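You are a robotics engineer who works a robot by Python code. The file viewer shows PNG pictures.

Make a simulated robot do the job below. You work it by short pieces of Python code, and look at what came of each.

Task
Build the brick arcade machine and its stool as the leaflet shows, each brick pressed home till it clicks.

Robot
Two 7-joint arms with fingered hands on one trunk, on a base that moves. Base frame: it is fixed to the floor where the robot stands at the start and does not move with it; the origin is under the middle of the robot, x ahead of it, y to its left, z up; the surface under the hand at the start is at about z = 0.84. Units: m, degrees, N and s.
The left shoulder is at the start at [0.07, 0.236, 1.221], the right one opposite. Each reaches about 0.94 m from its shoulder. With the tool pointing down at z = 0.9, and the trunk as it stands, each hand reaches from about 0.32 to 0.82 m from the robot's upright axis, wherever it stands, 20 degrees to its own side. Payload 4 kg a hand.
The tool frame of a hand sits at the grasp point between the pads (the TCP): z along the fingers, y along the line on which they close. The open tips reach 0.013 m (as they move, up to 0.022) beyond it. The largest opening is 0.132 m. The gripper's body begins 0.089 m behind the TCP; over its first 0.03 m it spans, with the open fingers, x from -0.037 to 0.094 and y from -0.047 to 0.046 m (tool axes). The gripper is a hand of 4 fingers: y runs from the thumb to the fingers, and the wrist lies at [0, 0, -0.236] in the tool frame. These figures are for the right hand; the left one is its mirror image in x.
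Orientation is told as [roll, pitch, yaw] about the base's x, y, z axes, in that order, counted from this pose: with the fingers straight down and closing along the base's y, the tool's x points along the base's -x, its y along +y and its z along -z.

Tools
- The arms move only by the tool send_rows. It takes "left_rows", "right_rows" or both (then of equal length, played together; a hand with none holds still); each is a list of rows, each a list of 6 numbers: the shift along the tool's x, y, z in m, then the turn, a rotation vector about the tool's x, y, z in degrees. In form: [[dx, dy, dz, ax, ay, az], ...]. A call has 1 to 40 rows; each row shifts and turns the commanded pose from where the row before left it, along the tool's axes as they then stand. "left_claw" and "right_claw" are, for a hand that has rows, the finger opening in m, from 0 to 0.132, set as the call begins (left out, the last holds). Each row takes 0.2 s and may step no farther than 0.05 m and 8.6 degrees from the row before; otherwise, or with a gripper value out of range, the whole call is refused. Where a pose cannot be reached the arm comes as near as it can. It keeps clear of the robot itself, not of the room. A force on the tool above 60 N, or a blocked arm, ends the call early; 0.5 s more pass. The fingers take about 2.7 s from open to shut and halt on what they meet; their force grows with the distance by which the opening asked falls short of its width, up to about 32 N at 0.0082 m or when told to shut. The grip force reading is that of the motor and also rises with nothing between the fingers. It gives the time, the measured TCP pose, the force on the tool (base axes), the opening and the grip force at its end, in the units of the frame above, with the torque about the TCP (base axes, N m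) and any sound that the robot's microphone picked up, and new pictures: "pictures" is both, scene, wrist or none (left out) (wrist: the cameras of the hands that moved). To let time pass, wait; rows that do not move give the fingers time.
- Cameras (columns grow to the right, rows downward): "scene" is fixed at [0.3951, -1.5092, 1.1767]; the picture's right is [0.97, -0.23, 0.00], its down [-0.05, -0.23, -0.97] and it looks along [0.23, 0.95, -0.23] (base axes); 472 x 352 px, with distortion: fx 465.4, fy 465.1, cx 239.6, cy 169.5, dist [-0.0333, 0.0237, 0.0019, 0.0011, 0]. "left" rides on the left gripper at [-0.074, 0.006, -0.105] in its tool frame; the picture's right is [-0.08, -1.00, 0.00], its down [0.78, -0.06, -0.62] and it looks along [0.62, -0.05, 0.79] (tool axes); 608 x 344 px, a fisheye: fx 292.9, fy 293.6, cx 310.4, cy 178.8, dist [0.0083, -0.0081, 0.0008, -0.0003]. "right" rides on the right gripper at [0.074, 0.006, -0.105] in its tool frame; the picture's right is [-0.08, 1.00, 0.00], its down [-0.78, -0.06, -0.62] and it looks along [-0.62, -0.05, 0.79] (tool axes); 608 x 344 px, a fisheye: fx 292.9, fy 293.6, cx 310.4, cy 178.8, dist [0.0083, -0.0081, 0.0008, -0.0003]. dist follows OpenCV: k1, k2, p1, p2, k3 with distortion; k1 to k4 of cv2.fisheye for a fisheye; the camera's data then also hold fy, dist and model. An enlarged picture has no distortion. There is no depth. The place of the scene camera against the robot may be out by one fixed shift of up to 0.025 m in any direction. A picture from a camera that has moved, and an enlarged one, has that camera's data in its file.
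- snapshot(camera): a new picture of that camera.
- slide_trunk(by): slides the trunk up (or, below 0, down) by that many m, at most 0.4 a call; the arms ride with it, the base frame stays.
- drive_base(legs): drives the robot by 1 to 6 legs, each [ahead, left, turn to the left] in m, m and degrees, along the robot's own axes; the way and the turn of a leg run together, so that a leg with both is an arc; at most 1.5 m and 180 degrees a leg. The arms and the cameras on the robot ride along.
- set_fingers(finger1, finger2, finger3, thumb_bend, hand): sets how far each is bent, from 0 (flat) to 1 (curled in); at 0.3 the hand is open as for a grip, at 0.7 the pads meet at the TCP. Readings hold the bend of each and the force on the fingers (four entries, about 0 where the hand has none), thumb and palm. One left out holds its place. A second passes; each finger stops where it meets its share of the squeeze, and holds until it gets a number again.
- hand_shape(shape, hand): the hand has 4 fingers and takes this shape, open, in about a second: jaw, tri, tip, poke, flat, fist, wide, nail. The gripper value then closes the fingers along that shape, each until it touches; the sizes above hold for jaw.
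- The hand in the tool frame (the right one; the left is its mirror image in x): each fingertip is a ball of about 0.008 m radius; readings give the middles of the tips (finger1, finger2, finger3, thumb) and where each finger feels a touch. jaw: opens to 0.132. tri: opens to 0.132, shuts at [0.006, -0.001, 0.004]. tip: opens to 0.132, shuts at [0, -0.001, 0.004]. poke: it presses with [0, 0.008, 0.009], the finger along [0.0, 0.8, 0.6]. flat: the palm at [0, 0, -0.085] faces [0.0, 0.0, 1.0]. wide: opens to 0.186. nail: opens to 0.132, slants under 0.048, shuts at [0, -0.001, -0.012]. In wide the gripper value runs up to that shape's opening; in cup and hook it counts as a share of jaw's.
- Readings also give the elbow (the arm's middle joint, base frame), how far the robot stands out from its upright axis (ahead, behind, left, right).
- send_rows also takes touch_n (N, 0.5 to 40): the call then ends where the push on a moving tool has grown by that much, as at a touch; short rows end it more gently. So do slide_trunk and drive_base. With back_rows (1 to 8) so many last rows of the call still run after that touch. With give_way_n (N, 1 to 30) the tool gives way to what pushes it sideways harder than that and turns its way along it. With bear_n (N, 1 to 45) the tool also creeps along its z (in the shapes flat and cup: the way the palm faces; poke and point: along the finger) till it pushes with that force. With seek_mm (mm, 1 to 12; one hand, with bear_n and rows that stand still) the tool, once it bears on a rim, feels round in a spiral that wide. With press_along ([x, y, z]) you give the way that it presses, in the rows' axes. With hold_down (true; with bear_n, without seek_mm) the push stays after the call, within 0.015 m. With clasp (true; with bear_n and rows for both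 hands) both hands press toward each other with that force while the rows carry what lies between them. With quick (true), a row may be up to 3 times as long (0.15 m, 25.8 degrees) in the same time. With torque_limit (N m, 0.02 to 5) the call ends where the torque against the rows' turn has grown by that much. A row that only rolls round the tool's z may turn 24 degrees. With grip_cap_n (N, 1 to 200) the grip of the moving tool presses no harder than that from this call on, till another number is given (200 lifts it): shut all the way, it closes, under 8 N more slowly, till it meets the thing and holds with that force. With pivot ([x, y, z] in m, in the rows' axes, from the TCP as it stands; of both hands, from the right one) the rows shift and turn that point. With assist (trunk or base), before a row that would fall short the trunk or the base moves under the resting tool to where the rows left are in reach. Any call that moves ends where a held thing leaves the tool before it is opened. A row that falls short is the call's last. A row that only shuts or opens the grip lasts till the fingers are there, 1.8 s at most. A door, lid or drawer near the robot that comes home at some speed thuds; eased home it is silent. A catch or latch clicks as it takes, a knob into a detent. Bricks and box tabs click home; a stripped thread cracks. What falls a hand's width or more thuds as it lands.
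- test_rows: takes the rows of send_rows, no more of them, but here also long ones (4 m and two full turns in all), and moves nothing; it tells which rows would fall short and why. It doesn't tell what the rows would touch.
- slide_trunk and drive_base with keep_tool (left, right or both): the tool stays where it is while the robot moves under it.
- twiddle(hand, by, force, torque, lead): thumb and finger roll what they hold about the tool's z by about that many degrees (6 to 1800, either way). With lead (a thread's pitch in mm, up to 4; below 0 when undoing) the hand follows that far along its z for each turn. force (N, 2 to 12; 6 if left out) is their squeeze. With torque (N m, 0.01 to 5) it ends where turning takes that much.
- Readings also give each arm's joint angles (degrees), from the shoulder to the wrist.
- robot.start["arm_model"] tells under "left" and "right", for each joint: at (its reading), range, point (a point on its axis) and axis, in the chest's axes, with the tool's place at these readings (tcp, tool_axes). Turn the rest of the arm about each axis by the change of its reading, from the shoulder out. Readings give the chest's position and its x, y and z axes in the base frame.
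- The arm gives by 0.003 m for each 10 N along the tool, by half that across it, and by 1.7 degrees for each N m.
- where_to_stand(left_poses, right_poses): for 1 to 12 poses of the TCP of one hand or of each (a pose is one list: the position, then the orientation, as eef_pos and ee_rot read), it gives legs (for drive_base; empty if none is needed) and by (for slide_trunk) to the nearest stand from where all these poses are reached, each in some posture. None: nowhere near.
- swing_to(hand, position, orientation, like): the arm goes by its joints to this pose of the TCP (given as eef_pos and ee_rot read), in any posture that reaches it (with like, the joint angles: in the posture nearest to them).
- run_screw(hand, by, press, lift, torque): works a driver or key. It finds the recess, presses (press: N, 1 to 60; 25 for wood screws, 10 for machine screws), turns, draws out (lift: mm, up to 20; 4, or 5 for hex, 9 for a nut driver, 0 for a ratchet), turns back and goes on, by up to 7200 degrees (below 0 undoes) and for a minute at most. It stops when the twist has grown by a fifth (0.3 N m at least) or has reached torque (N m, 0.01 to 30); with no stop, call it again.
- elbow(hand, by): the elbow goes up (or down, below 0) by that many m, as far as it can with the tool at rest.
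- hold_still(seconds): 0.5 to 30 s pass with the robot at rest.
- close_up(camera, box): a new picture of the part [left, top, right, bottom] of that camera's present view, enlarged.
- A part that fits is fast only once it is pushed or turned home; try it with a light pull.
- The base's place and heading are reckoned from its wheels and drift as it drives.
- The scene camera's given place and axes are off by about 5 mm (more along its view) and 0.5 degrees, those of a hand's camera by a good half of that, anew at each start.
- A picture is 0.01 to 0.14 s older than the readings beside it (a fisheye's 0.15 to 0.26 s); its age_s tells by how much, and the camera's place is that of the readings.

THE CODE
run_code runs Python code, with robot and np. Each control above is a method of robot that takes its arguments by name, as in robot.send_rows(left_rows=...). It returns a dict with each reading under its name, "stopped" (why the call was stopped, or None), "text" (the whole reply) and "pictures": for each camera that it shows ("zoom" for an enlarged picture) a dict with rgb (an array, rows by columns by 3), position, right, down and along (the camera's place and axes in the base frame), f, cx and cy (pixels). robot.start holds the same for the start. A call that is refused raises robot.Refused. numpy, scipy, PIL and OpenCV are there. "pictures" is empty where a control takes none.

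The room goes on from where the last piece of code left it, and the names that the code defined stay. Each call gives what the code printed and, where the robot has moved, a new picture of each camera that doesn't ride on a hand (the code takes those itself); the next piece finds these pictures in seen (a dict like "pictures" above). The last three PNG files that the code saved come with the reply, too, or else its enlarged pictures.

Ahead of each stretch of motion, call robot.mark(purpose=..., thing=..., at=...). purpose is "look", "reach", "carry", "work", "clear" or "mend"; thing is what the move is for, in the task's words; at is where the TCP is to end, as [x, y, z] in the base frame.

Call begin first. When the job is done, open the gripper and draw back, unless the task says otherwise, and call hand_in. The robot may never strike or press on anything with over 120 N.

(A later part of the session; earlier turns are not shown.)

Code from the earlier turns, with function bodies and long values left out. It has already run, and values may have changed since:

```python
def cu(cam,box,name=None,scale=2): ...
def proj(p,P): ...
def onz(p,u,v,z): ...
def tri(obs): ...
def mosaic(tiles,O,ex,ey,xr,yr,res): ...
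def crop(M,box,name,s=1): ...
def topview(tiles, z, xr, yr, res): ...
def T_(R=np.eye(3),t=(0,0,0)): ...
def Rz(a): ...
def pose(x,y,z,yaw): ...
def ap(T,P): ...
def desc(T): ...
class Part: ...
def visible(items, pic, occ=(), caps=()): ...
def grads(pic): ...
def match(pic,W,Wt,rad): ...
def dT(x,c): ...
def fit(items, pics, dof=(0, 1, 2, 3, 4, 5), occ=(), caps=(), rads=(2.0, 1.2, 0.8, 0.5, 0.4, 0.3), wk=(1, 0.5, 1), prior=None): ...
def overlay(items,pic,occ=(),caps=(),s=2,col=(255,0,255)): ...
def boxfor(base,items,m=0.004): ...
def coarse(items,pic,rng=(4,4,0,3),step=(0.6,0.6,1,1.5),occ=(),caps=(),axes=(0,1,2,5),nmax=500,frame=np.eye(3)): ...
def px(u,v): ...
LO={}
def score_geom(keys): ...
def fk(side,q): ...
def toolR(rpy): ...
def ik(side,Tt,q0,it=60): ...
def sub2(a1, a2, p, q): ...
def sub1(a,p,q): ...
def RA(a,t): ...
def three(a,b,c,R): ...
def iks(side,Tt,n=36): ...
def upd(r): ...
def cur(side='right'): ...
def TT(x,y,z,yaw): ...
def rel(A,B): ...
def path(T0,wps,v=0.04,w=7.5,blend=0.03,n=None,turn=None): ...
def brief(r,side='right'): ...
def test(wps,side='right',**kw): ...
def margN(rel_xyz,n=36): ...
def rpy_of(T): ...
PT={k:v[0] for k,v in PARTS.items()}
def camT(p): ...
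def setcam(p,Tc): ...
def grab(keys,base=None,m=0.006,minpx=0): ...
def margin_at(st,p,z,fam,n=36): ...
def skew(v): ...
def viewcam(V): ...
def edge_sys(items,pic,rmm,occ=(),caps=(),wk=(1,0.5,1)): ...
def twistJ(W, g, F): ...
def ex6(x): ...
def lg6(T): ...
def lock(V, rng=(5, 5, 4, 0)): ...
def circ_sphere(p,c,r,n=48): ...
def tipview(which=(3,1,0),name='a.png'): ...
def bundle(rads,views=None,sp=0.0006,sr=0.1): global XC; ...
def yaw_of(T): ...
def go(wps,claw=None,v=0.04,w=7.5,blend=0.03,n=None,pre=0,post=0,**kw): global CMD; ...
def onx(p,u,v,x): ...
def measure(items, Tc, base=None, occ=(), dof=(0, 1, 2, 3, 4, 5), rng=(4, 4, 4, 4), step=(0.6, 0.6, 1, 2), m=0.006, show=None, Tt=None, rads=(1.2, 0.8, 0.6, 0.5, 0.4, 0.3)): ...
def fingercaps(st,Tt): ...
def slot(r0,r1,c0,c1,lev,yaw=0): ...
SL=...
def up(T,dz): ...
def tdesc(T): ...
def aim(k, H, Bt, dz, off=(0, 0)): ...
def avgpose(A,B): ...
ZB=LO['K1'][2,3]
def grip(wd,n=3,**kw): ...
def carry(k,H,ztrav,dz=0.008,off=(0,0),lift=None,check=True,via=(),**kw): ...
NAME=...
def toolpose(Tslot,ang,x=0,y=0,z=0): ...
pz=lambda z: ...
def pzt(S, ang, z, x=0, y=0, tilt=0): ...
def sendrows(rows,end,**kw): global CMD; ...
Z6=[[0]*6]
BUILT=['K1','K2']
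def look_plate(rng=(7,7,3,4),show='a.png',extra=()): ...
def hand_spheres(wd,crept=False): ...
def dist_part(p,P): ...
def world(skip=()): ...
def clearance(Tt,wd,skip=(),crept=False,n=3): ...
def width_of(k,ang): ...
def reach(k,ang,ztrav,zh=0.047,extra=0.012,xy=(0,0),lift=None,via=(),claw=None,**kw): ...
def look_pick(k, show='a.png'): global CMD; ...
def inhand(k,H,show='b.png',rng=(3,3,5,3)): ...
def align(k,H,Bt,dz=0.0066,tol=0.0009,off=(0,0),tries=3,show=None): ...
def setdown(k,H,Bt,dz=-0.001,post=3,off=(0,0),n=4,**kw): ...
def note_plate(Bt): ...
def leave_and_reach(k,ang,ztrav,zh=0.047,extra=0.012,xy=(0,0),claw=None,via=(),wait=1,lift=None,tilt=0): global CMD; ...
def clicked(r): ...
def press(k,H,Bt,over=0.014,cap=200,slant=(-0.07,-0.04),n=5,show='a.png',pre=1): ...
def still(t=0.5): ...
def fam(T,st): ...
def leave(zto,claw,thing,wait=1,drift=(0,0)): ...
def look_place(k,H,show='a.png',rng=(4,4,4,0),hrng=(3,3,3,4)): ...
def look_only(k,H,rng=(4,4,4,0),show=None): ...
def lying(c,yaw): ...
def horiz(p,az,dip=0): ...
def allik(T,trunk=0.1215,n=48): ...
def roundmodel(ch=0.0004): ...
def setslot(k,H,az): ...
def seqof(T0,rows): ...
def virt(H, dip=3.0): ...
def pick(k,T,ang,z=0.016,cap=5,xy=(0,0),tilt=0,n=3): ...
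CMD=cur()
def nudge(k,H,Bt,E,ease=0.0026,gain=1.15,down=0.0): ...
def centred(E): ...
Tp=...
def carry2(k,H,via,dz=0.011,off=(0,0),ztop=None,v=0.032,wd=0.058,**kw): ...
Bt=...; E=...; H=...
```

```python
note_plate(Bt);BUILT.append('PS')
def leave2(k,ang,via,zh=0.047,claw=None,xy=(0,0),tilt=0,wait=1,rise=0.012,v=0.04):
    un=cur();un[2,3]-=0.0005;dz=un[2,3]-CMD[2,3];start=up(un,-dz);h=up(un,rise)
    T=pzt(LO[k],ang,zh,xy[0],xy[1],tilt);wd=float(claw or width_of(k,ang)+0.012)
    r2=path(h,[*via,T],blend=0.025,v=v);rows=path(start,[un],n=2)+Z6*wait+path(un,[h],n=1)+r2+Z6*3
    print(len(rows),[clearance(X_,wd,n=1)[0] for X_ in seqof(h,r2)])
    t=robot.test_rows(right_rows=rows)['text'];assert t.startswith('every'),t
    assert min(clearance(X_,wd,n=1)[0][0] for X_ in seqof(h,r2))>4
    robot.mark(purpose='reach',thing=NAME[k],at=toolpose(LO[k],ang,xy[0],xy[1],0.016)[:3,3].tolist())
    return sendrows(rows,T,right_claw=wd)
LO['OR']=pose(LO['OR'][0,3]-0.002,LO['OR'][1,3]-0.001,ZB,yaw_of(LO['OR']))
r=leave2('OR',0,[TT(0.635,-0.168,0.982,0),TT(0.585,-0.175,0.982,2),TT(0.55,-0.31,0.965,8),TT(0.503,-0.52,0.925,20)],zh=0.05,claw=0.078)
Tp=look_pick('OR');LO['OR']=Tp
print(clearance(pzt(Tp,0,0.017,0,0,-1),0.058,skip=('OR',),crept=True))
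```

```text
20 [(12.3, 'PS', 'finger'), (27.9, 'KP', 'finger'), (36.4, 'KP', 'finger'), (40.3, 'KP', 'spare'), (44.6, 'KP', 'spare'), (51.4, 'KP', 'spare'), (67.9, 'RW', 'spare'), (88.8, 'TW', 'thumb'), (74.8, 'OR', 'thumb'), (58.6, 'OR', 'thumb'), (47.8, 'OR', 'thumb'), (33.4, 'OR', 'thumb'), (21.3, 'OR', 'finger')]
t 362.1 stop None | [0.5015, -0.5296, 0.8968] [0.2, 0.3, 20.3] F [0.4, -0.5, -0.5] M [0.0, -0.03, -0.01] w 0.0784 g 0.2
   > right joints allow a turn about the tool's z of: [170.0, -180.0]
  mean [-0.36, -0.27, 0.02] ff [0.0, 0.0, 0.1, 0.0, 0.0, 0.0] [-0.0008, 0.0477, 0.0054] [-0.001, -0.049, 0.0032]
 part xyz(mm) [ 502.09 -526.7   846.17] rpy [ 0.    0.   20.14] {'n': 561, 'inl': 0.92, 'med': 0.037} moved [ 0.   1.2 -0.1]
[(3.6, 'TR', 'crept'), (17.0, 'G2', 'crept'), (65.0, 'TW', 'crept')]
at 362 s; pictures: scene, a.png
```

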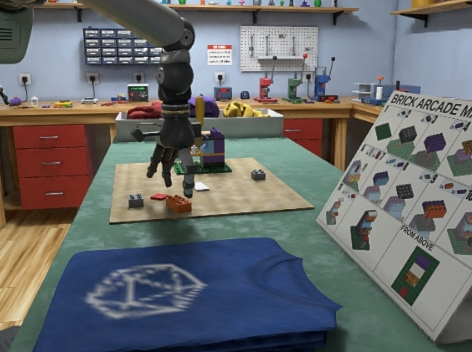

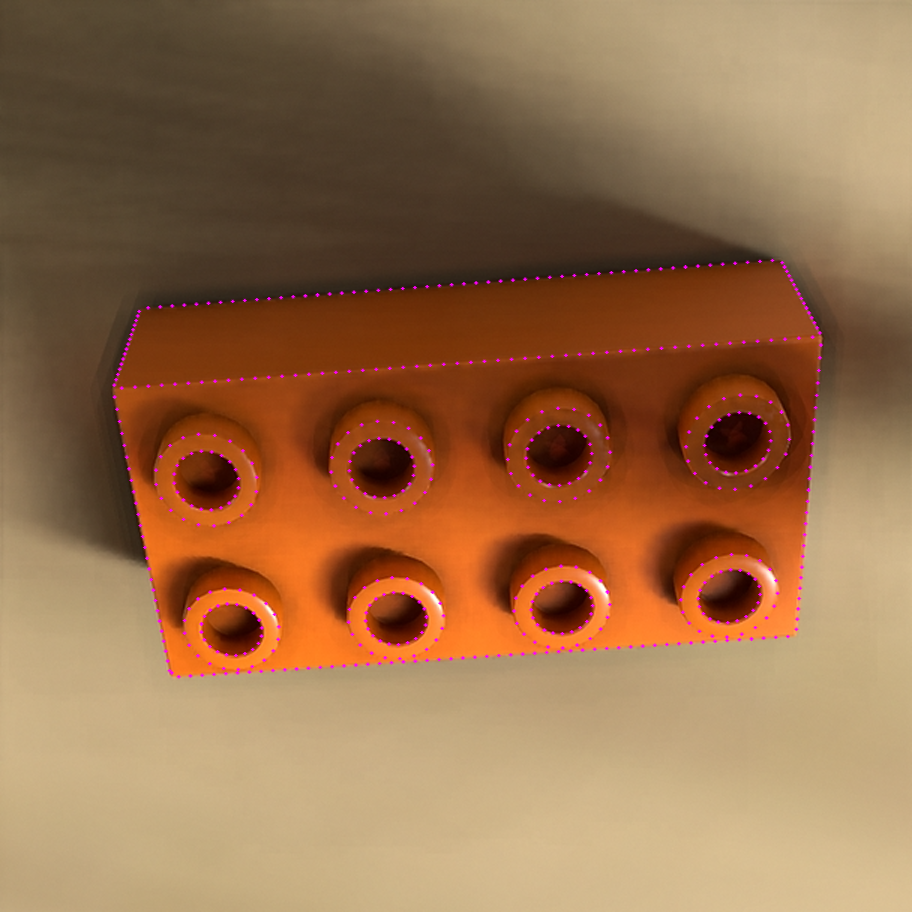

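```python
H=pick('OR',Tp,0,z=0.017,cap=7,tilt=-0.8)
H=inhand('OR',H,show=None)
r=carry2('OR',H,[(0.505,-0.518,0.90),(0.55,-0.34,0.945),(0.578,-0.25,0.975),(0.588,-0.175,0.975)],off=(-0.007,0),ztop=0.974,grip_cap_n=11)
H,Bt,E=look_place('OR',H,rng=(6,6,4,0))
```

```text
t 363.4 stop None | [0.5032, -0.5247, 0.8631] [0.6, 0.1, 20.4] F [-0.1, -0.4, 0.3] M [0.01, 0.05, 0.01] w 0.0784 g 0.2
   > right joints allow a turn about the tool's z of: [170.0, -180.0]
t 365.2 stop None | [0.5026, -0.5254, 0.8624] [0.6, 0.0, 20.4] F [-0.7, 0.6, 0.5] M [0.02, -0.02, 0.01] w 0.0592 g 7.1
   > right joints allow a turn about the tool's z of: [170.0, -180.0]
  mean [0.06, 0.09, 0.13] ff [0.1, 6.1, 0.0, 0.0, 6.0, 0.0] [[0.0229, 0.087, 0.0001], [0.0005, 0.0362, 0.0051], [-0.0241, 0.0925, -0.0044], [0.0005, -0.0416, 0.0031]] [None, [-0.0003, 0.0302, 0.0049], None, [0.0001, -0.0345, 0.0034]]
 in hand xyz(mm) [ -0.78  -1.74 -16.18] rpy [-0.47 -0.29 -0.12] {'n': 542, 'inl': 0.94, 'med': 0.046}
15 hand (11.5, 'KP', 'thumb') part (np.float64(0.006899999999999798), 'KP')
t 369.5 stop None | [0.6136, -0.1656, 0.9691] [0.5, 0.5, 0.0] F [0.3, 0.3, -0.2] M [-0.01, 0.01, 0.01] w 0.0582 g 11.1
   > right joints allow a turn about the tool's z of: [100.0, -250.0]
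  mean [0.15, -0.02, -0.45] ff [0.1, 10.5, 0.0, 0.0, 10.5, 0.0] [0.0005, 0.0362, 0.0051] [0.0005, -0.0416, 0.0031]
 in hand xyz(mm) [ -0.66  -1.69 -16.18] rpy [-0.56 -0.32 -0.14] {'n': 544, 'inl': 0.96, 'med': 0.027}
 plate xyz(mm) [ 606.31 -169.22  847.37] rpy [ 0.03 -0.01  0.11] {'n': 2032, 'inl': 0.86, 'med': 0.071}
 brick vs slot xyz(mm) [-9.5   2.12  9.54] rpy [-0.09  0.18 -0.25]
at 370 s; pictures: scene, a.png
```

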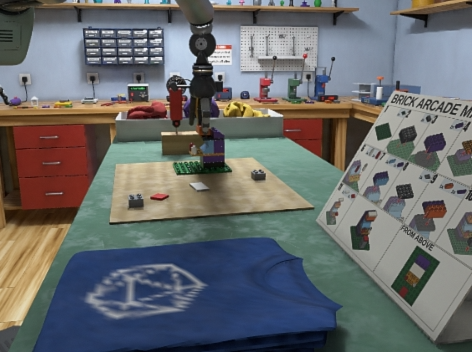

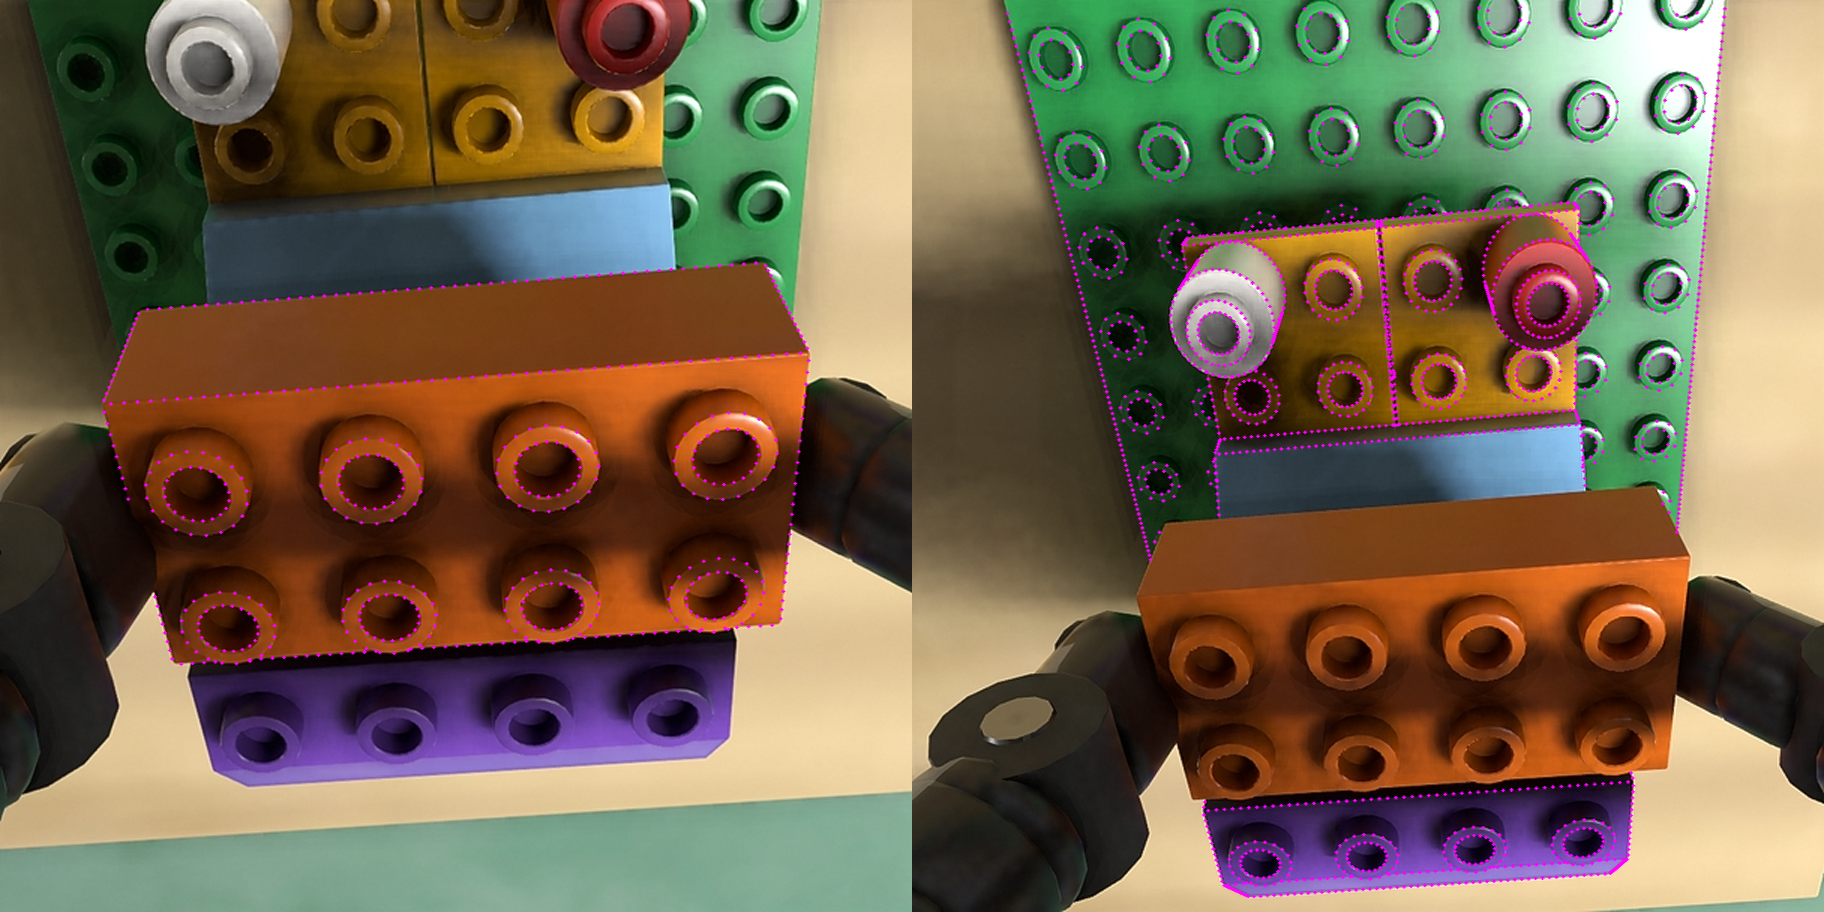

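```python
H,Bt,E=align('OR',H,Bt,dz=0.007,off=(-0.0006,0),tol=0.001)
r=setdown('OR',H,Bt,dz=0.0005,off=(E[0,3]*0.4,E[1,3]*0.4))
H,Bt,E=look_place('OR',H,hrng=(1.5,1.5,3,2),show=None)
if not centred(E) and np.hypot(E[0,3],E[1,3])<0.002 and E[2,3]>0.0038: H,Bt,E=nudge('OR',H,Bt,E,gain=1.3)
if centred(E):
    r,H,Bt,E=press('OR',H,Bt,over=0.0145,show=None,slant=(-0.03,-0.09))
cu('scene',[170,105,249,179],'b.png',1.2)
```

```text
t 370.6 stop None | [0.625, -0.1682, 0.9675] [0.5, 0.5, 0.1] F [-1.4, -0.3, 0.3] M [0.02, 0.0, 0.02] w 0.0582 g 11.0
   > right joints allow a turn about the tool's z of: [100.0, -250.0]
 in hand xyz(mm) [ -0.7   -1.67 -16.15] rpy [-0.53 -0.47 -0.05] {'n': 544, 'inl': 0.95, 'med': 0.026}
 plate xyz(mm) [ 607.72 -167.88  846.71] rpy [0.03 0.01 0.03] {'n': 2044, 'inl': 0.86, 'med': 0.066}
 brick vs slot xyz(mm) [ 0.42 -1.81  8.63] rpy [-0.06  0.02  0.01]
t 371.7 stop None | [0.6225, -0.1668, 0.9652] [0.5, 0.5, 0.1] F [-0.8, 0.3, -0.8] M [0.0, 0.01, 0.02] w 0.0582 g 11.1
   > right joints allow a turn about the tool's z of: [100.0, -250.0]
 in hand xyz(mm) [ -0.71  -1.69 -16.17] rpy [-0.57 -0.23 -0.13] {'n': 543, 'inl': 0.97, 'med': 0.024}
 plate xyz(mm) [ 606.09 -169.03  846.65] rpy [0.03 0.03 0.02] {'n': 2032, 'inl': 0.87, 'med': 0.07}
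 brick vs slot xyz(mm) [-0.49  0.73  6.38] rpy [-0.11  0.24 -0.05]
t 373.2 stop None | [0.6241, -0.1675, 0.9617] [0.3, -0.2, 0.0] F [0.9, -2.2, 4.0] M [-0.02, -0.03, 0.03] w 0.0581 g 10.7
   > right joints allow a turn about the tool's z of: [100.0, -250.0]
  mean [0.71, -1.48, 4.41] ff [0.1, 10.2, 0.0, 0.0, 11.6, 0.0] [0.0005, 0.0362, 0.0051] [0.0005, -0.0416, 0.0031]
 in hand xyz(mm) [ -0.63  -1.77 -15.7 ] rpy [-0.4  -0.31 -0.07] {'n': 540, 'inl': 0.97, 'med': 0.024}
 plate xyz(mm) [ 607.72 -169.19  846.58] rpy [-0.   -0.15 -0.06] {'n': 2027, 'inl': 0.87, 'med': 0.066}
 brick vs slot xyz(mm) [0.08 0.01 3.37] rpy [-0.1  -0.35 -0.  ]
t 374.9 stop None | [0.6238, -0.1665, 0.9556] [0.3, -0.4, 0.1] F [1.1, -2.5, 23.9] M [-0.11, 0.02, 0.01] w 0.0561 g 32.5
   > right joints allow a turn about the tool's z of: [100.0, -250.0]
   > heard: click
  mean [1.37, -2.45, 24.0] ff [0.1, 33.2, 0.1, 0.1, 35.8, 0.0] [-0.0001, 0.0337, 0.0043] [0.0004, -0.0403, 0.0032]
 in hand xyz(mm) [ -0.57  -1.59 -13.99] rpy [-0.27  0.06 -0.06] {'n': 529, 'inl': 0.98, 'med': 0.026}
 plate xyz(mm) [ 607.24 -168.15  845.72] rpy [-0.07 -0.02 -0.  ] {'n': 2072, 'inl': 0.88, 'med': 0.069}
 brick vs slot xyz(mm) [ 0.13  0.01 -0.13] rpy [ 0.11 -0.31  0.04]
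at 375 s; pictures: scene, b.png
```

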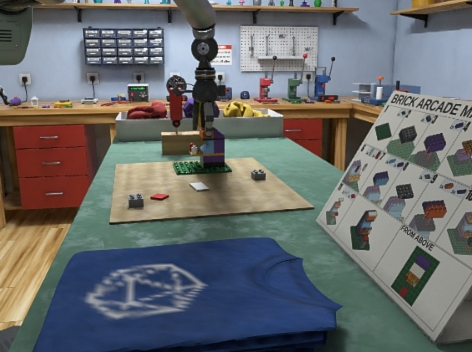

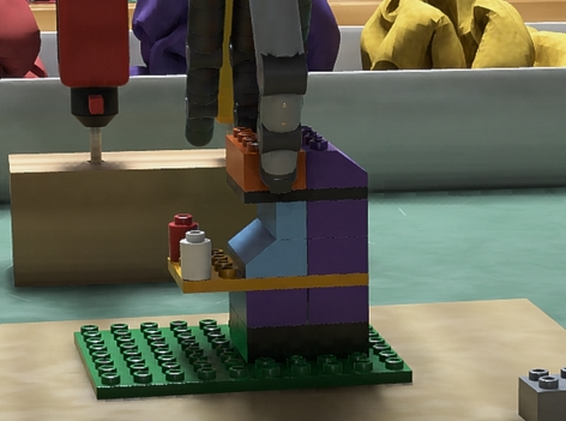

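```python
note_plate(Bt);BUILT.append('OR')
LO['G1'],LO['G2']=LO['G2'],LO['G1']
LO['G1']=pose(LO['G1'][0,3]-0.002,LO['G1'][1,3]-0.001,ZB,yaw_of(LO['G1']))
for z_ in(0.016,0.018,0.02,0.03):
    print(z_,clearance(pzt(LO['BP']@SL['G1'],0,z_),0.028,skip=('G1',),crept=True,n=4))
T=pzt(LO['G1'],0,0.047)
via=[TT(0.59,-0.168,0.982,0),TT(0.55,-0.18,0.98,1),TT(0.50,-0.31,0.955,3),up(T,0.025)]
r=leave2('G1',0,via[:0]+[TT(0.605,-0.168,0.98,0)]+via[1:],zh=0.047,claw=0.074) if False else None
un=cur();un[2,3]-=0.0005;dz=un[2,3]-CMD[2,3];start=up(un,-dz);h=up(un,0.012);e=TT(0.565,-0.17,0.982,0)
rows=path(start,[un],n=2)+Z6+path(un,[h],n=1)+path(h,[TT(0.605,-0.168,0.98,0),e],n=3)
r2=path(e,[TT(0.50,-0.31,0.955,3),up(T,0.025),T])
print([clearance(X_,0.045,n=1)[0] for X_ in seqof(e,r2)])
t=robot.test_rows(right_rows=rows+r2)['text'];print(t)
if t.startswith('every'):
    robot.mark(purpose='clear',thing=NAME['OR'],at=e[:3,3].tolist())
    r=sendrows(rows,e,right_claw=0.076)
    robot.mark(purpose='reach',thing=NAME['G1'],at=pzt(LO['G1'],0,0.019)[:3,3].tolist())
    r=sendrows(r2+Z6*3,T,right_claw=0.044)
    Tp=look_pick('G1')
```

```text
0.016 [(-0.4, 'BP', 'thumb'), (12.1, 'OR', 'box'), (17.5, 'RR', 'crept'), (19.8, 'Y2', 'thumb')]
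0.018 [(1.4, 'BP', 'thumb'), (13.5, 'OR', 'box'), (18.5, 'RR', 'crept'), (19.8, 'Y2', 'thumb')]
0.02 [(3.4, 'BP', 'thumb'), (15.0, 'OR', 'box'), (19.6, 'RR', 'crept'), (19.8, 'Y2', 'thumb')]
0.03 [(13.2, 'BP', 'thumb'), (19.9, 'Y2', 'thumb'), (20.8, 'RW', 'thumb'), (23.1, 'Y1', 'finger')]
[(44.7, 'OR', 'finger'), (45.4, 'OR', 'spare'), (56.4, 'OR', 'spare'), (63.1, 'RW', 'spare'), (76.0, 'RW', 'spare'), (86.7, 'TR', 'thumb'), (72.7, 'TR', 'thumb'), (56.0, 'G1', 'thumb'), (42.2, 'G1', 'thumb'), (32.6, 'G1', 'finger'), (18.9, 'G1', 'finger')]
every row is in reach
right fingertips at the last pose, as now bent (base frame): [[0.38, -0.403, 0.891], [0.408, -0.45, 0.888], [0.426, -0.404, 0.889], [0.416, -0.524, 0.889]]
t 376.8 stop None | [0.5654, -0.1708, 0.9842] [0.3, 0.5, 0.0] F [-0.2, 0.5, -1.1] M [-0.03, 0.04, -0.01] w 0.0773 g 0.1
   > right joints allow a turn about the tool's z of: [90.0, -260.0]
  mean None ff [0.1, 0.0, 0.0, 0.0, 0.1, 0.0] [0.0004, 0.0461, 0.0053] [-0.0001, -0.0479, 0.0042]
t 380.3 stop None | [0.4117, -0.4855, 0.8923] [0.5, 0.4, 5.8] F [-0.4, -0.2, -0.3] M [-0.02, -0.01, -0.03] w 0.0424 g 0.1
   > right joints allow a turn about the tool's z of: [140.0, -200.0]
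  mean [-0.03, -0.06, -0.22] ff [0.0, 0.0, 0.0, 0.1, 0.0, 0.1] [-0.0001, 0.03, 0.0046] [-0.0001, -0.0314, 0.0043]
 part xyz(mm) [ 412.44 -485.11  844.46] rpy [0.   0.   4.26] {'n': 324, 'inl': 0.94, 'med': 0.046} moved [ 0.2 -2.4 -1.9]
at 380 s; pictures: scene, a.png
```

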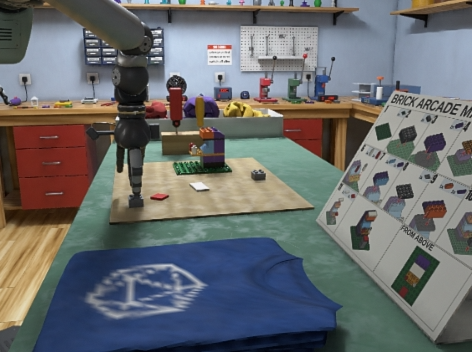

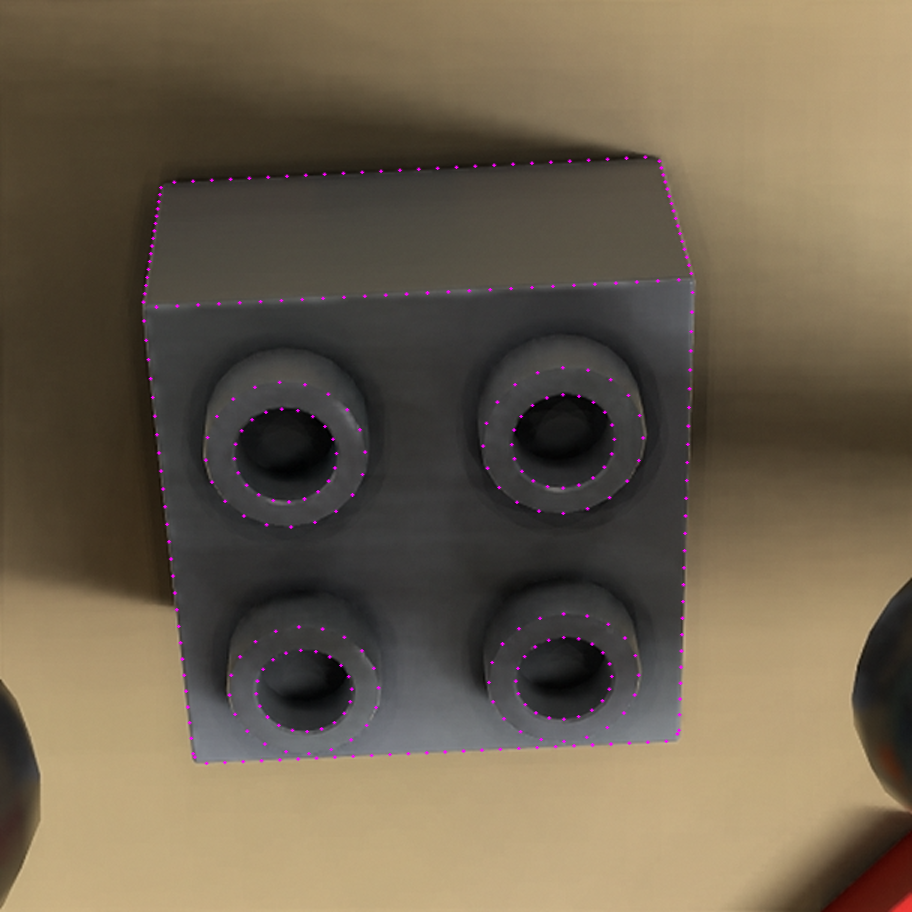

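```python
LO['G1']=Tp
H=pick('G1',Tp,0,z=0.0198,cap=7,tilt=-1.3)
H=inhand('G1',H,show=None)
r=carry2('G1',H,[(0.415,-0.475,0.892),(0.50,-0.30,0.895)],ztop=0.892,wd=0.028,grip_cap_n=10)
H,Bt,E=look_place('G1',H,rng=(6,6,4,0))
```

```text
t 381.7 stop None | [0.4138, -0.4835, 0.8639] [1.4, -0.2, 4.6] F [-0.2, -0.5, 0.0] M [-0.01, -0.01, 0.03] w 0.0424 g 0.0
   > right joints allow a turn about the tool's z of: [150.0, -200.0]
t 383.6 stop None | [0.4139, -0.4835, 0.8639] [1.4, -0.1, 4.6] F [0.2, 0.0, 0.2] M [-0.01, -0.01, -0.02] w 0.0269 g 7.4
   > right joints allow a turn about the tool's z of: [150.0, -200.0]
  mean [-0.06, 0.08, -0.01] ff [0.0, 6.6, 0.0, 0.0, 6.6, 0.1] [[0.0222, 0.0855, 0.0], [-0.0003, 0.0204, 0.0044], [-0.0241, 0.0866, -0.0005], [0.0004, -0.0231, 0.0033]] [None, [0.0004, 0.0161, 0.0047], None, [-0.0001, -0.0156, 0.0041]]
 in hand xyz(mm) [ -1.66   0.13 -17.41] rpy [-1.57 -0.02 -0.1 ] {'n': 302, 'inl': 0.96, 'med': 0.029}
13 hand (10.7, 'BP', 'thumb') part (np.float64(0.007566080669572666), 'BP')
t 387.8 stop None | [0.5424, -0.167, 0.8802] [1.5, -0.1, 0.3] F [0.5, -0.5, 0.6] M [0.01, -0.02, -0.01] w 0.0274 g 9.6
   > right joints allow a turn about the tool's z of: [90.0, -260.0]
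  mean [-0.06, -0.03, -0.05] ff [0.0, 9.8, 0.0, 0.0, 9.8, 0.0] [-0.0003, 0.0204, 0.0044] [0.0004, -0.0231, 0.0033]
 in hand xyz(mm) [ -1.47   0.08 -17.2 ] rpy [-1.54 -0.09 -0.09] {'n': 301, 'inl': 0.98, 'med': 0.028}
 plate xyz(mm) [ 605.61 -170.21  846.75] rpy [-0.01  0.07 -0.07] {'n': 1926, 'inl': 0.82, 'med': 0.076}
 brick vs slot xyz(mm) [-0.68  3.65  9.77] rpy [-0.03 -0.26  0.28]
at 388 s; pictures: scene, a.png
```

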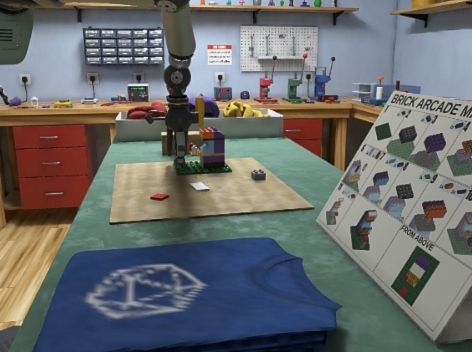

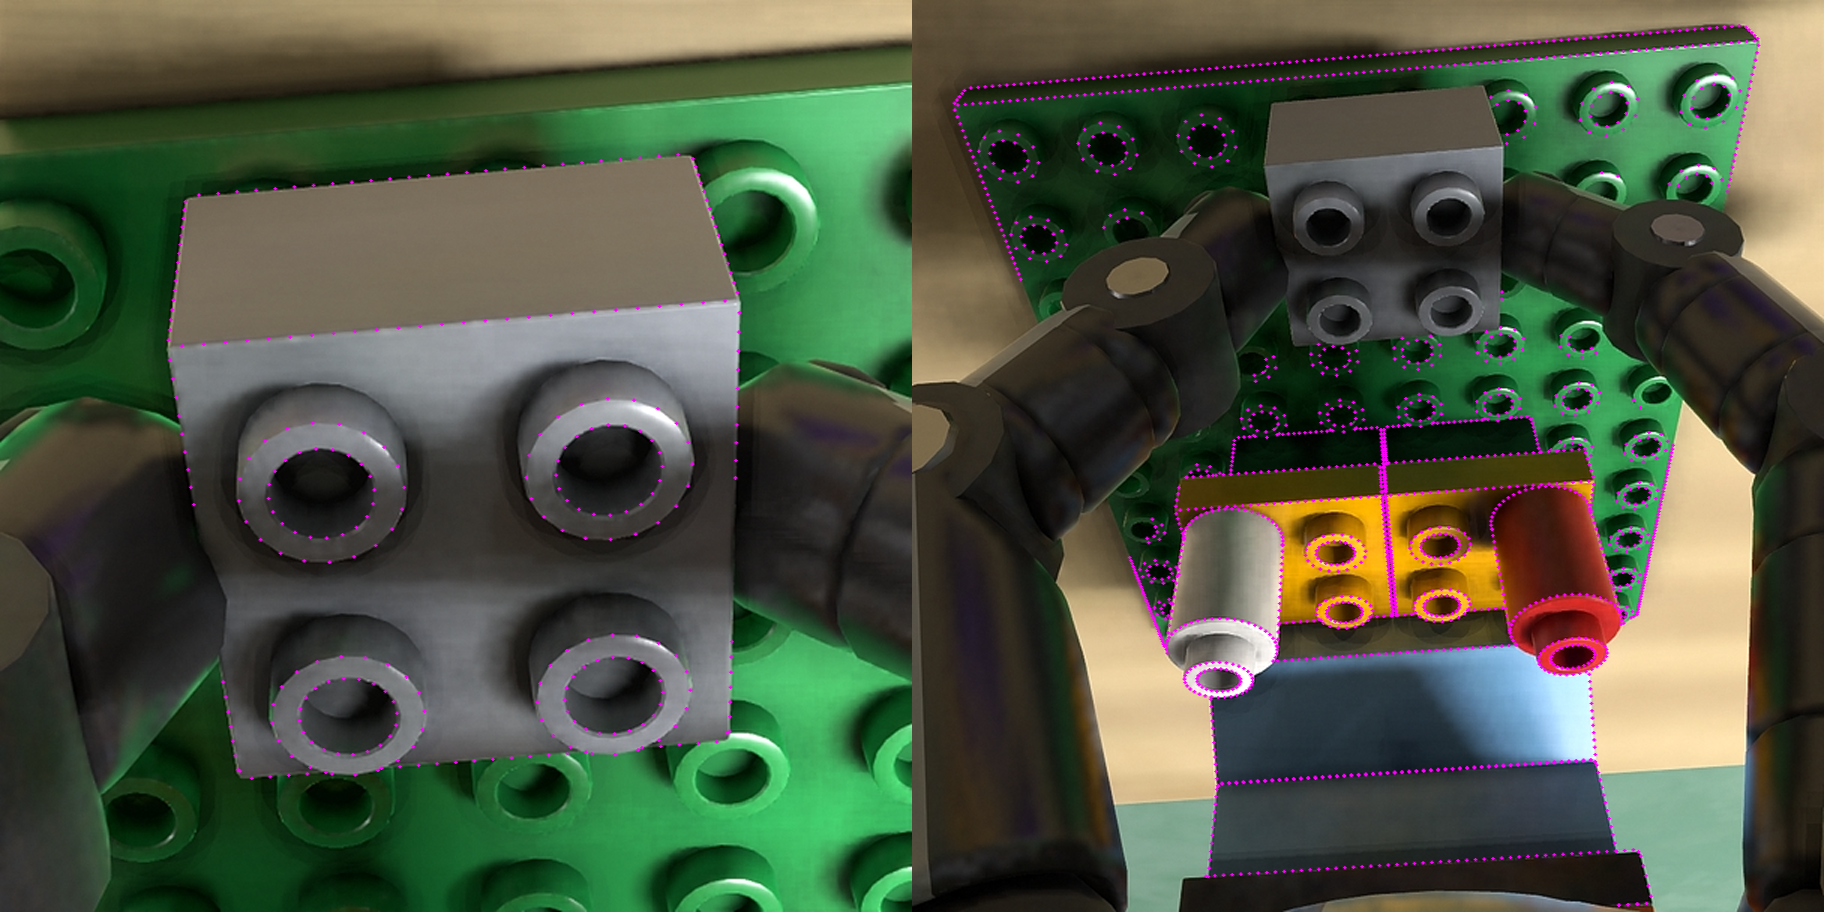

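```python
note_plate(Bt)
H,Bt,E=align('G1',H,Bt,dz=0.0066,tol=0.001)
r=setdown('G1',H,Bt,dz=0.0008,off=(E[0,3]*0.4,E[1,3]*0.4))
H,Bt,E=look_place('G1',H,hrng=(1.5,1.5,3,2),show=None)
if not centred(E) and np.hypot(E[0,3],E[1,3])<0.002 and E[2,3]>0.0038: H,Bt,E=nudge('G1',H,Bt,E,gain=1.3)
if centred(E):
    r,H,Bt,E=press('G1',H,Bt,over=0.0105,cap=200,show=None,slant=(-0.02,-0.08));print(r.get('right_touch'))
cu('scene',[160,125,239,184],'b.png',1.5)
```

```text
t 388.8 stop None | [0.5445, -0.1708, 0.8768] [1.7, 0.4, -0.1] F [-0.3, -0.1, -0.3] M [-0.01, 0.05, -0.01] w 0.0274 g 9.8
   > right joints allow a turn about the tool's z of: [90.0, -260.0]
 in hand xyz(mm) [ -1.55   0.13 -17.02] rpy [-1.52 -0.09 -0.06] {'n': 303, 'inl': 1.0, 'med': 0.028}
 plate xyz(mm) [ 607.23 -169.59  845.73] rpy [ 0.13  0.07 -0.  ] {'n': 1939, 'inl': 0.8, 'med': 0.076}
 brick vs slot xyz(mm) [-0.41 -0.54  7.61] rpy [ 0.04  0.24 -0.16]
t 390.3 stop None | [0.5449, -0.1703, 0.8726] [1.4, -0.1, -0.1] F [-1.2, -1.1, 4.5] M [0.02, 0.02, 0.02] w 0.0278 g 10.0
   > right joints allow a turn about the tool's z of: [90.0, -260.0]
  mean [-0.84, -0.77, 5.22] ff [0.1, 10.4, 0.1, 0.0, 11.0, 0.0] [-0.0003, 0.0204, 0.0044] [0.0004, -0.0231, 0.0033]
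 in hand xyz(mm) [ -1.96   0.1  -16.24] rpy [-1.68  1.19  0.09] {'n': 304, 'inl': 0.99, 'med': 0.026}
 plate xyz(mm) [ 607.03 -169.85  846.43] rpy [-0.06  0.1   0.01] {'n': 1959, 'inl': 0.81, 'med': 0.075}
 brick vs slot xyz(mm) [-0.08  0.04  3.42] rpy [-0.22  0.99  0.01]
t 392.0 stop None | [0.5458, -0.1696, 0.8704] [1.0, -0.4, -0.1] F [-2.3, -3.1, 23.6] M [-0.32, -0.03, -0.06] w 0.0286 g 32.2
   > right joints allow a turn about the tool's z of: [90.0, -260.0]
  mean [-1.63, -2.74, 23.64] ff [0.1, 34.7, 0.0, 0.1, 46.8, 0.0] [0.0011, 0.0208, 0.004] [-0.0003, -0.0212, 0.002]
 in hand xyz(mm) [ -2.41   0.75 -14.95] rpy [-2.8   3.24 -0.01] {'n': 297, 'inl': 0.99, 'med': 0.027}
 plate xyz(mm) [ 607.68 -168.47  846.68] rpy [-0.08  0.02  0.05] {'n': 1944, 'inl': 0.79, 'med': 0.075}
 brick vs slot xyz(mm) [-0.18 -0.06  2.35] rpy [-1.71  2.82 -0.11]
[None, [-0.0004, 0.0171, 0.0048], None, [-0.0012, -0.0175, 0.005]]
at 392 s; pictures: scene, b.png
```

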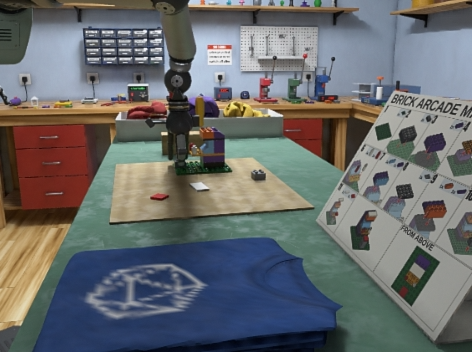

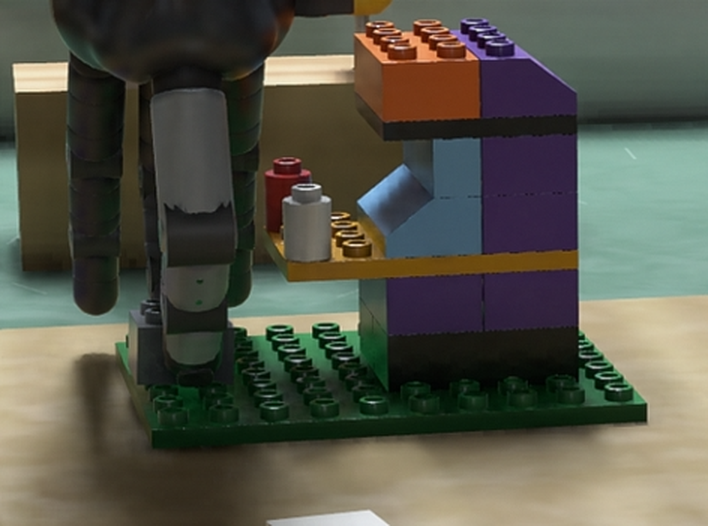

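```python
note_plate(Bt);Sw=LO['BP']@SL['G1']
un=cur();un[2,3]-=0.0005;dz=un[2,3]-CMD[2,3];start=up(un,-dz);top=pzt(Sw,0,0.0455,tilt=1.0);h=up(un,0.022)
robot.mark(purpose='work',thing=NAME['G1'],at=pzt(Sw,0,0.0315)[:3,3].tolist())
r=sendrows(path(start,[un],n=2)+Z6+path(un,[h],n=2),h,right_claw=0.039)
r=sendrows(path(CMD,[top],n=3)+Z6*3,top,right_claw=0.0135)
H=np.linalg.inv(cur())@Sw@E
H,Bt,E=look_place('G1',H,hrng=(4,4,4,2));print(r['right_fingertips'])
```

```text
t 393.6 stop None | [0.5452, -0.1724, 0.8915] [1.4, -0.1, 0.0] F [0.6, 1.0, 0.0] M [-0.01, -0.04, 0.01] w 0.039 g 0.0
   > right joints allow a turn about the tool's z of: [90.0, -260.0]
  mean None ff [0.0, 0.1, 0.0, 0.0, 0.1, 0.0] [-0.0001, 0.0271, 0.0052] [0.0, -0.0278, 0.0026]
t 395.3 stop None | [0.5427, -0.1706, 0.8987] [-0.5, 0.4, 0.2] F [0.8, -1.0, 0.1] M [-0.02, 0.02, -0.03] w 0.013 g 0.1
   > right joints allow a turn about the tool's z of: [90.0, -260.0]
  mean [0.1, 0.14, 0.06] ff [0.1, 0.0, 0.0, 0.0, 0.0, 0.0] [0.0003, 0.0143, 0.0046] [-0.0002, -0.0147, 0.0035]
 in hand xyz(mm) [  0.21   1.04 -42.91] rpy [-1.64  2.2  -0.03] {'n': 221, 'inl': 0.97, 'med': 0.023}
 plate xyz(mm) [ 606.71 -169.74  847.05] rpy [-0.08 -0.05  0.15] {'n': 1965, 'inl': 0.82, 'med': 0.076}
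 brick vs slot xyz(mm) [-0.09 -0.04  2.39] rpy [-2.05  2.65  0.01]
[[0.0229, 0.1019, -0.0124], [0.0003, 0.0143, 0.0046], [-0.0232, 0.0965, -0.0077], [-0.0002, -0.0147, 0.0035]]
at 395 s; pictures: scene, a.png
```

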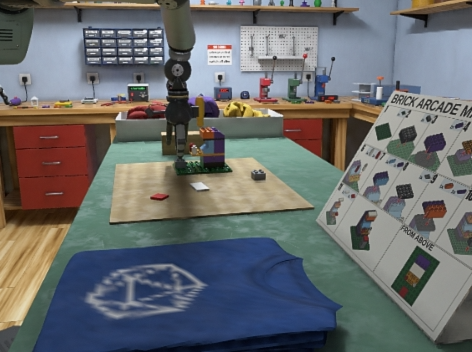

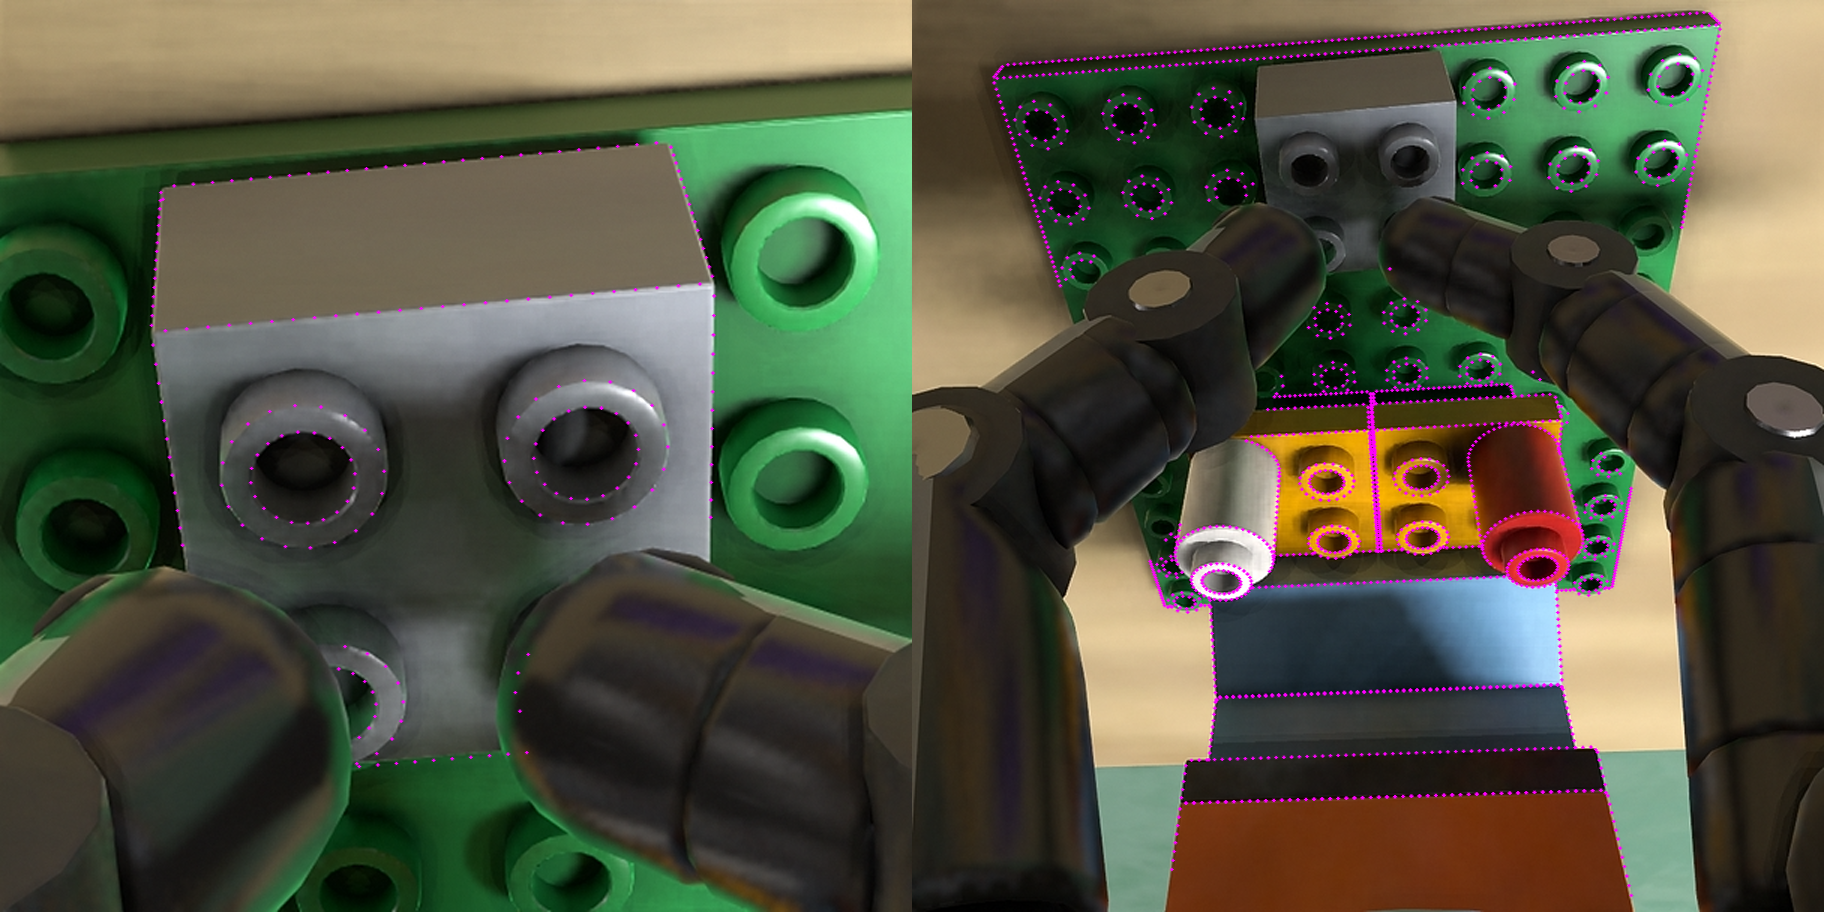

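```python
S=CMD@Bt@SL['G1']
a=pzt(S,0,0.0365,x=0.0003,y=0.0006,tilt=1.0);g=pzt(S,0,0.0225,x=-0.0008,y=-0.0002,tilt=1.0)
r=sendrows(path(CMD,[a],n=2)+path(a,[g],n=5)+Z6*2,g);print(r.get('right_touch'))
H,Bt,E=look_place('G1',np.linalg.inv(cur())@LO['BP']@SL['G1'],hrng=(4,4,5,2),show=None)
cu('scene',[160,125,239,184],'b.png',1.5)
```

```text
t 397.6 stop None | [0.5435, -0.1664, 0.8833] [-1.0, -0.2, 0.3] F [-0.7, 0.2, 18.7] M [0.01, 0.02, 0.0] w 0.0177 g 4.7
   > right joints allow a turn about the tool's z of: [90.0, -260.0]
   > heard: click
  mean [-0.52, -0.3, 18.83] ff [0.0, 13.6, 0.0, 0.0, 10.6, 0.0] [0.0, 0.0118, 0.0032] [-0.0001, -0.0167, 0.0027]
[None, [0.0017, 0.0089, 0.0108], None, [0.0009, -0.0159, 0.0098]]
 in hand xyz(mm) [  0.77  -1.89 -30.52] rpy [ 0.97 -0.16 -0.11] {'n': 196, 'inl': 0.97, 'med': 0.032}
 plate xyz(mm) [ 608.31 -168.6   846.37] rpy [-0.11 -0.1   0.17] {'n': 1864, 'inl': 0.78, 'med': 0.081}
 brick vs slot xyz(mm) [ 0.09 -0.04  0.17] rpy [ 0.08 -0.27  0.03]
at 398 s; pictures: scene, b.png
```

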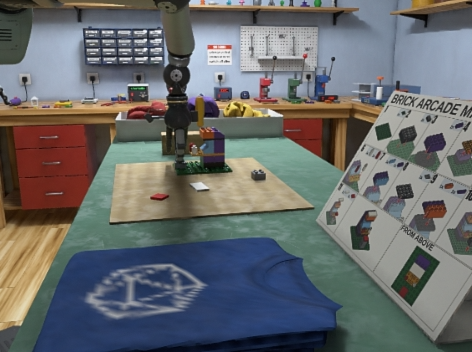

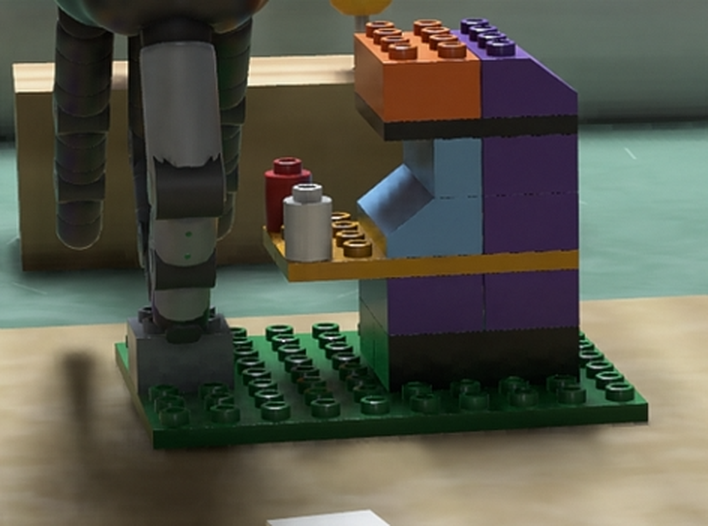

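```python
note_plate(Bt);BUILT.append('G1')
a=pzt(S,0,0.046,x=-0.001,tilt=1.0)
T=pzt(LO['G2'],0,0.047)
wps=[TT(0.528,-0.20,0.908,0),TT(0.528,-0.30,0.91,0),TT(0.60,-0.345,0.91,1),up(T,0.012),T]
r2=path(a,wps);print([clearance(X_,0.044,n=1)[0] for X_ in seqof(a,r2)])
t=robot.test_rows(right_rows=path(CMD,[a],n=4)+r2)['text'];print(t)
assert t.startswith('every') and min(clearance(X_,0.044,n=1)[0][0] for X_ in seqof(a,r2))>6
robot.mark(purpose='clear',thing=NAME['G1'],at=a[:3,3].tolist())
r=sendrows(path(CMD,[a],n=4),a,right_claw=0.0185)
if not r['stopped'] and max(r['right_finger forces'])<0.6:
    robot.mark(purpose='reach',thing=NAME['G2'],at=pzt(LO['G2'],0,0.017)[:3,3].tolist())
    r=sendrows(r2+Z6*3,T,right_claw=0.044)
    Tp=look_pick('G2')
```

```text
[(14.5, 'G1', 'finger'), (21.6, 'G1', 'finger'), (19.3, 'RR', 'spare'), (13.7, 'RW', 'spare'), (9.0, 'RW', 'spare'), (26.1, 'BS', 'spare'), (30.2, 'P4', 'spare'), (25.9, 'B1', 'spare'), (20.6, 'P3', 'spare'), (27.2, 'G2', 'finger'), (18.5, 'G2', 'finger')]
every row is in reach
right fingertips at the last pose, as now bent (base frame): [[0.712, -0.231, 0.896], [0.739, -0.312, 0.887], [0.758, -0.228, 0.897], [0.74, -0.341, 0.887]]
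t 398.9 stop None | [0.5419, -0.1678, 0.9003] [-1.0, 0.1, 0.2] F [-0.8, 0.2, -0.2] M [-0.01, 0.0, -0.02] w 0.0178 g 0.2
   > right joints allow a turn about the tool's z of: [90.0, -260.0]
  mean None ff [0.0, 0.0, 0.1, 0.1, 0.0, 0.0] [-0.0002, 0.0159, 0.0049] [0.0007, -0.0186, 0.0043]
t 401.9 stop None | [0.7383, -0.3248, 0.8896] [0.5, 0.4, 2.6] F [-0.6, -0.4, 0.6] M [-0.01, 0.01, 0.0] w 0.0432 g 0.1
   > right joints allow a turn about the tool's z of: [140.0, -220.0]
  mean [0.16, -0.12, -0.14] ff [0.0, 0.1, 0.0, 0.1, 0.0, 0.0] [0.0005, 0.0299, 0.0054] [-0.0002, -0.0323, 0.0045]
 part xyz(mm) [ 739.7  -321.75  845.3 ] rpy [0.   0.   2.43] {'n': 324, 'inl': 0.96, 'med': 0.032} moved [-0.1  1.5 -0.6]
at 402 s; pictures: scene, a.png
```

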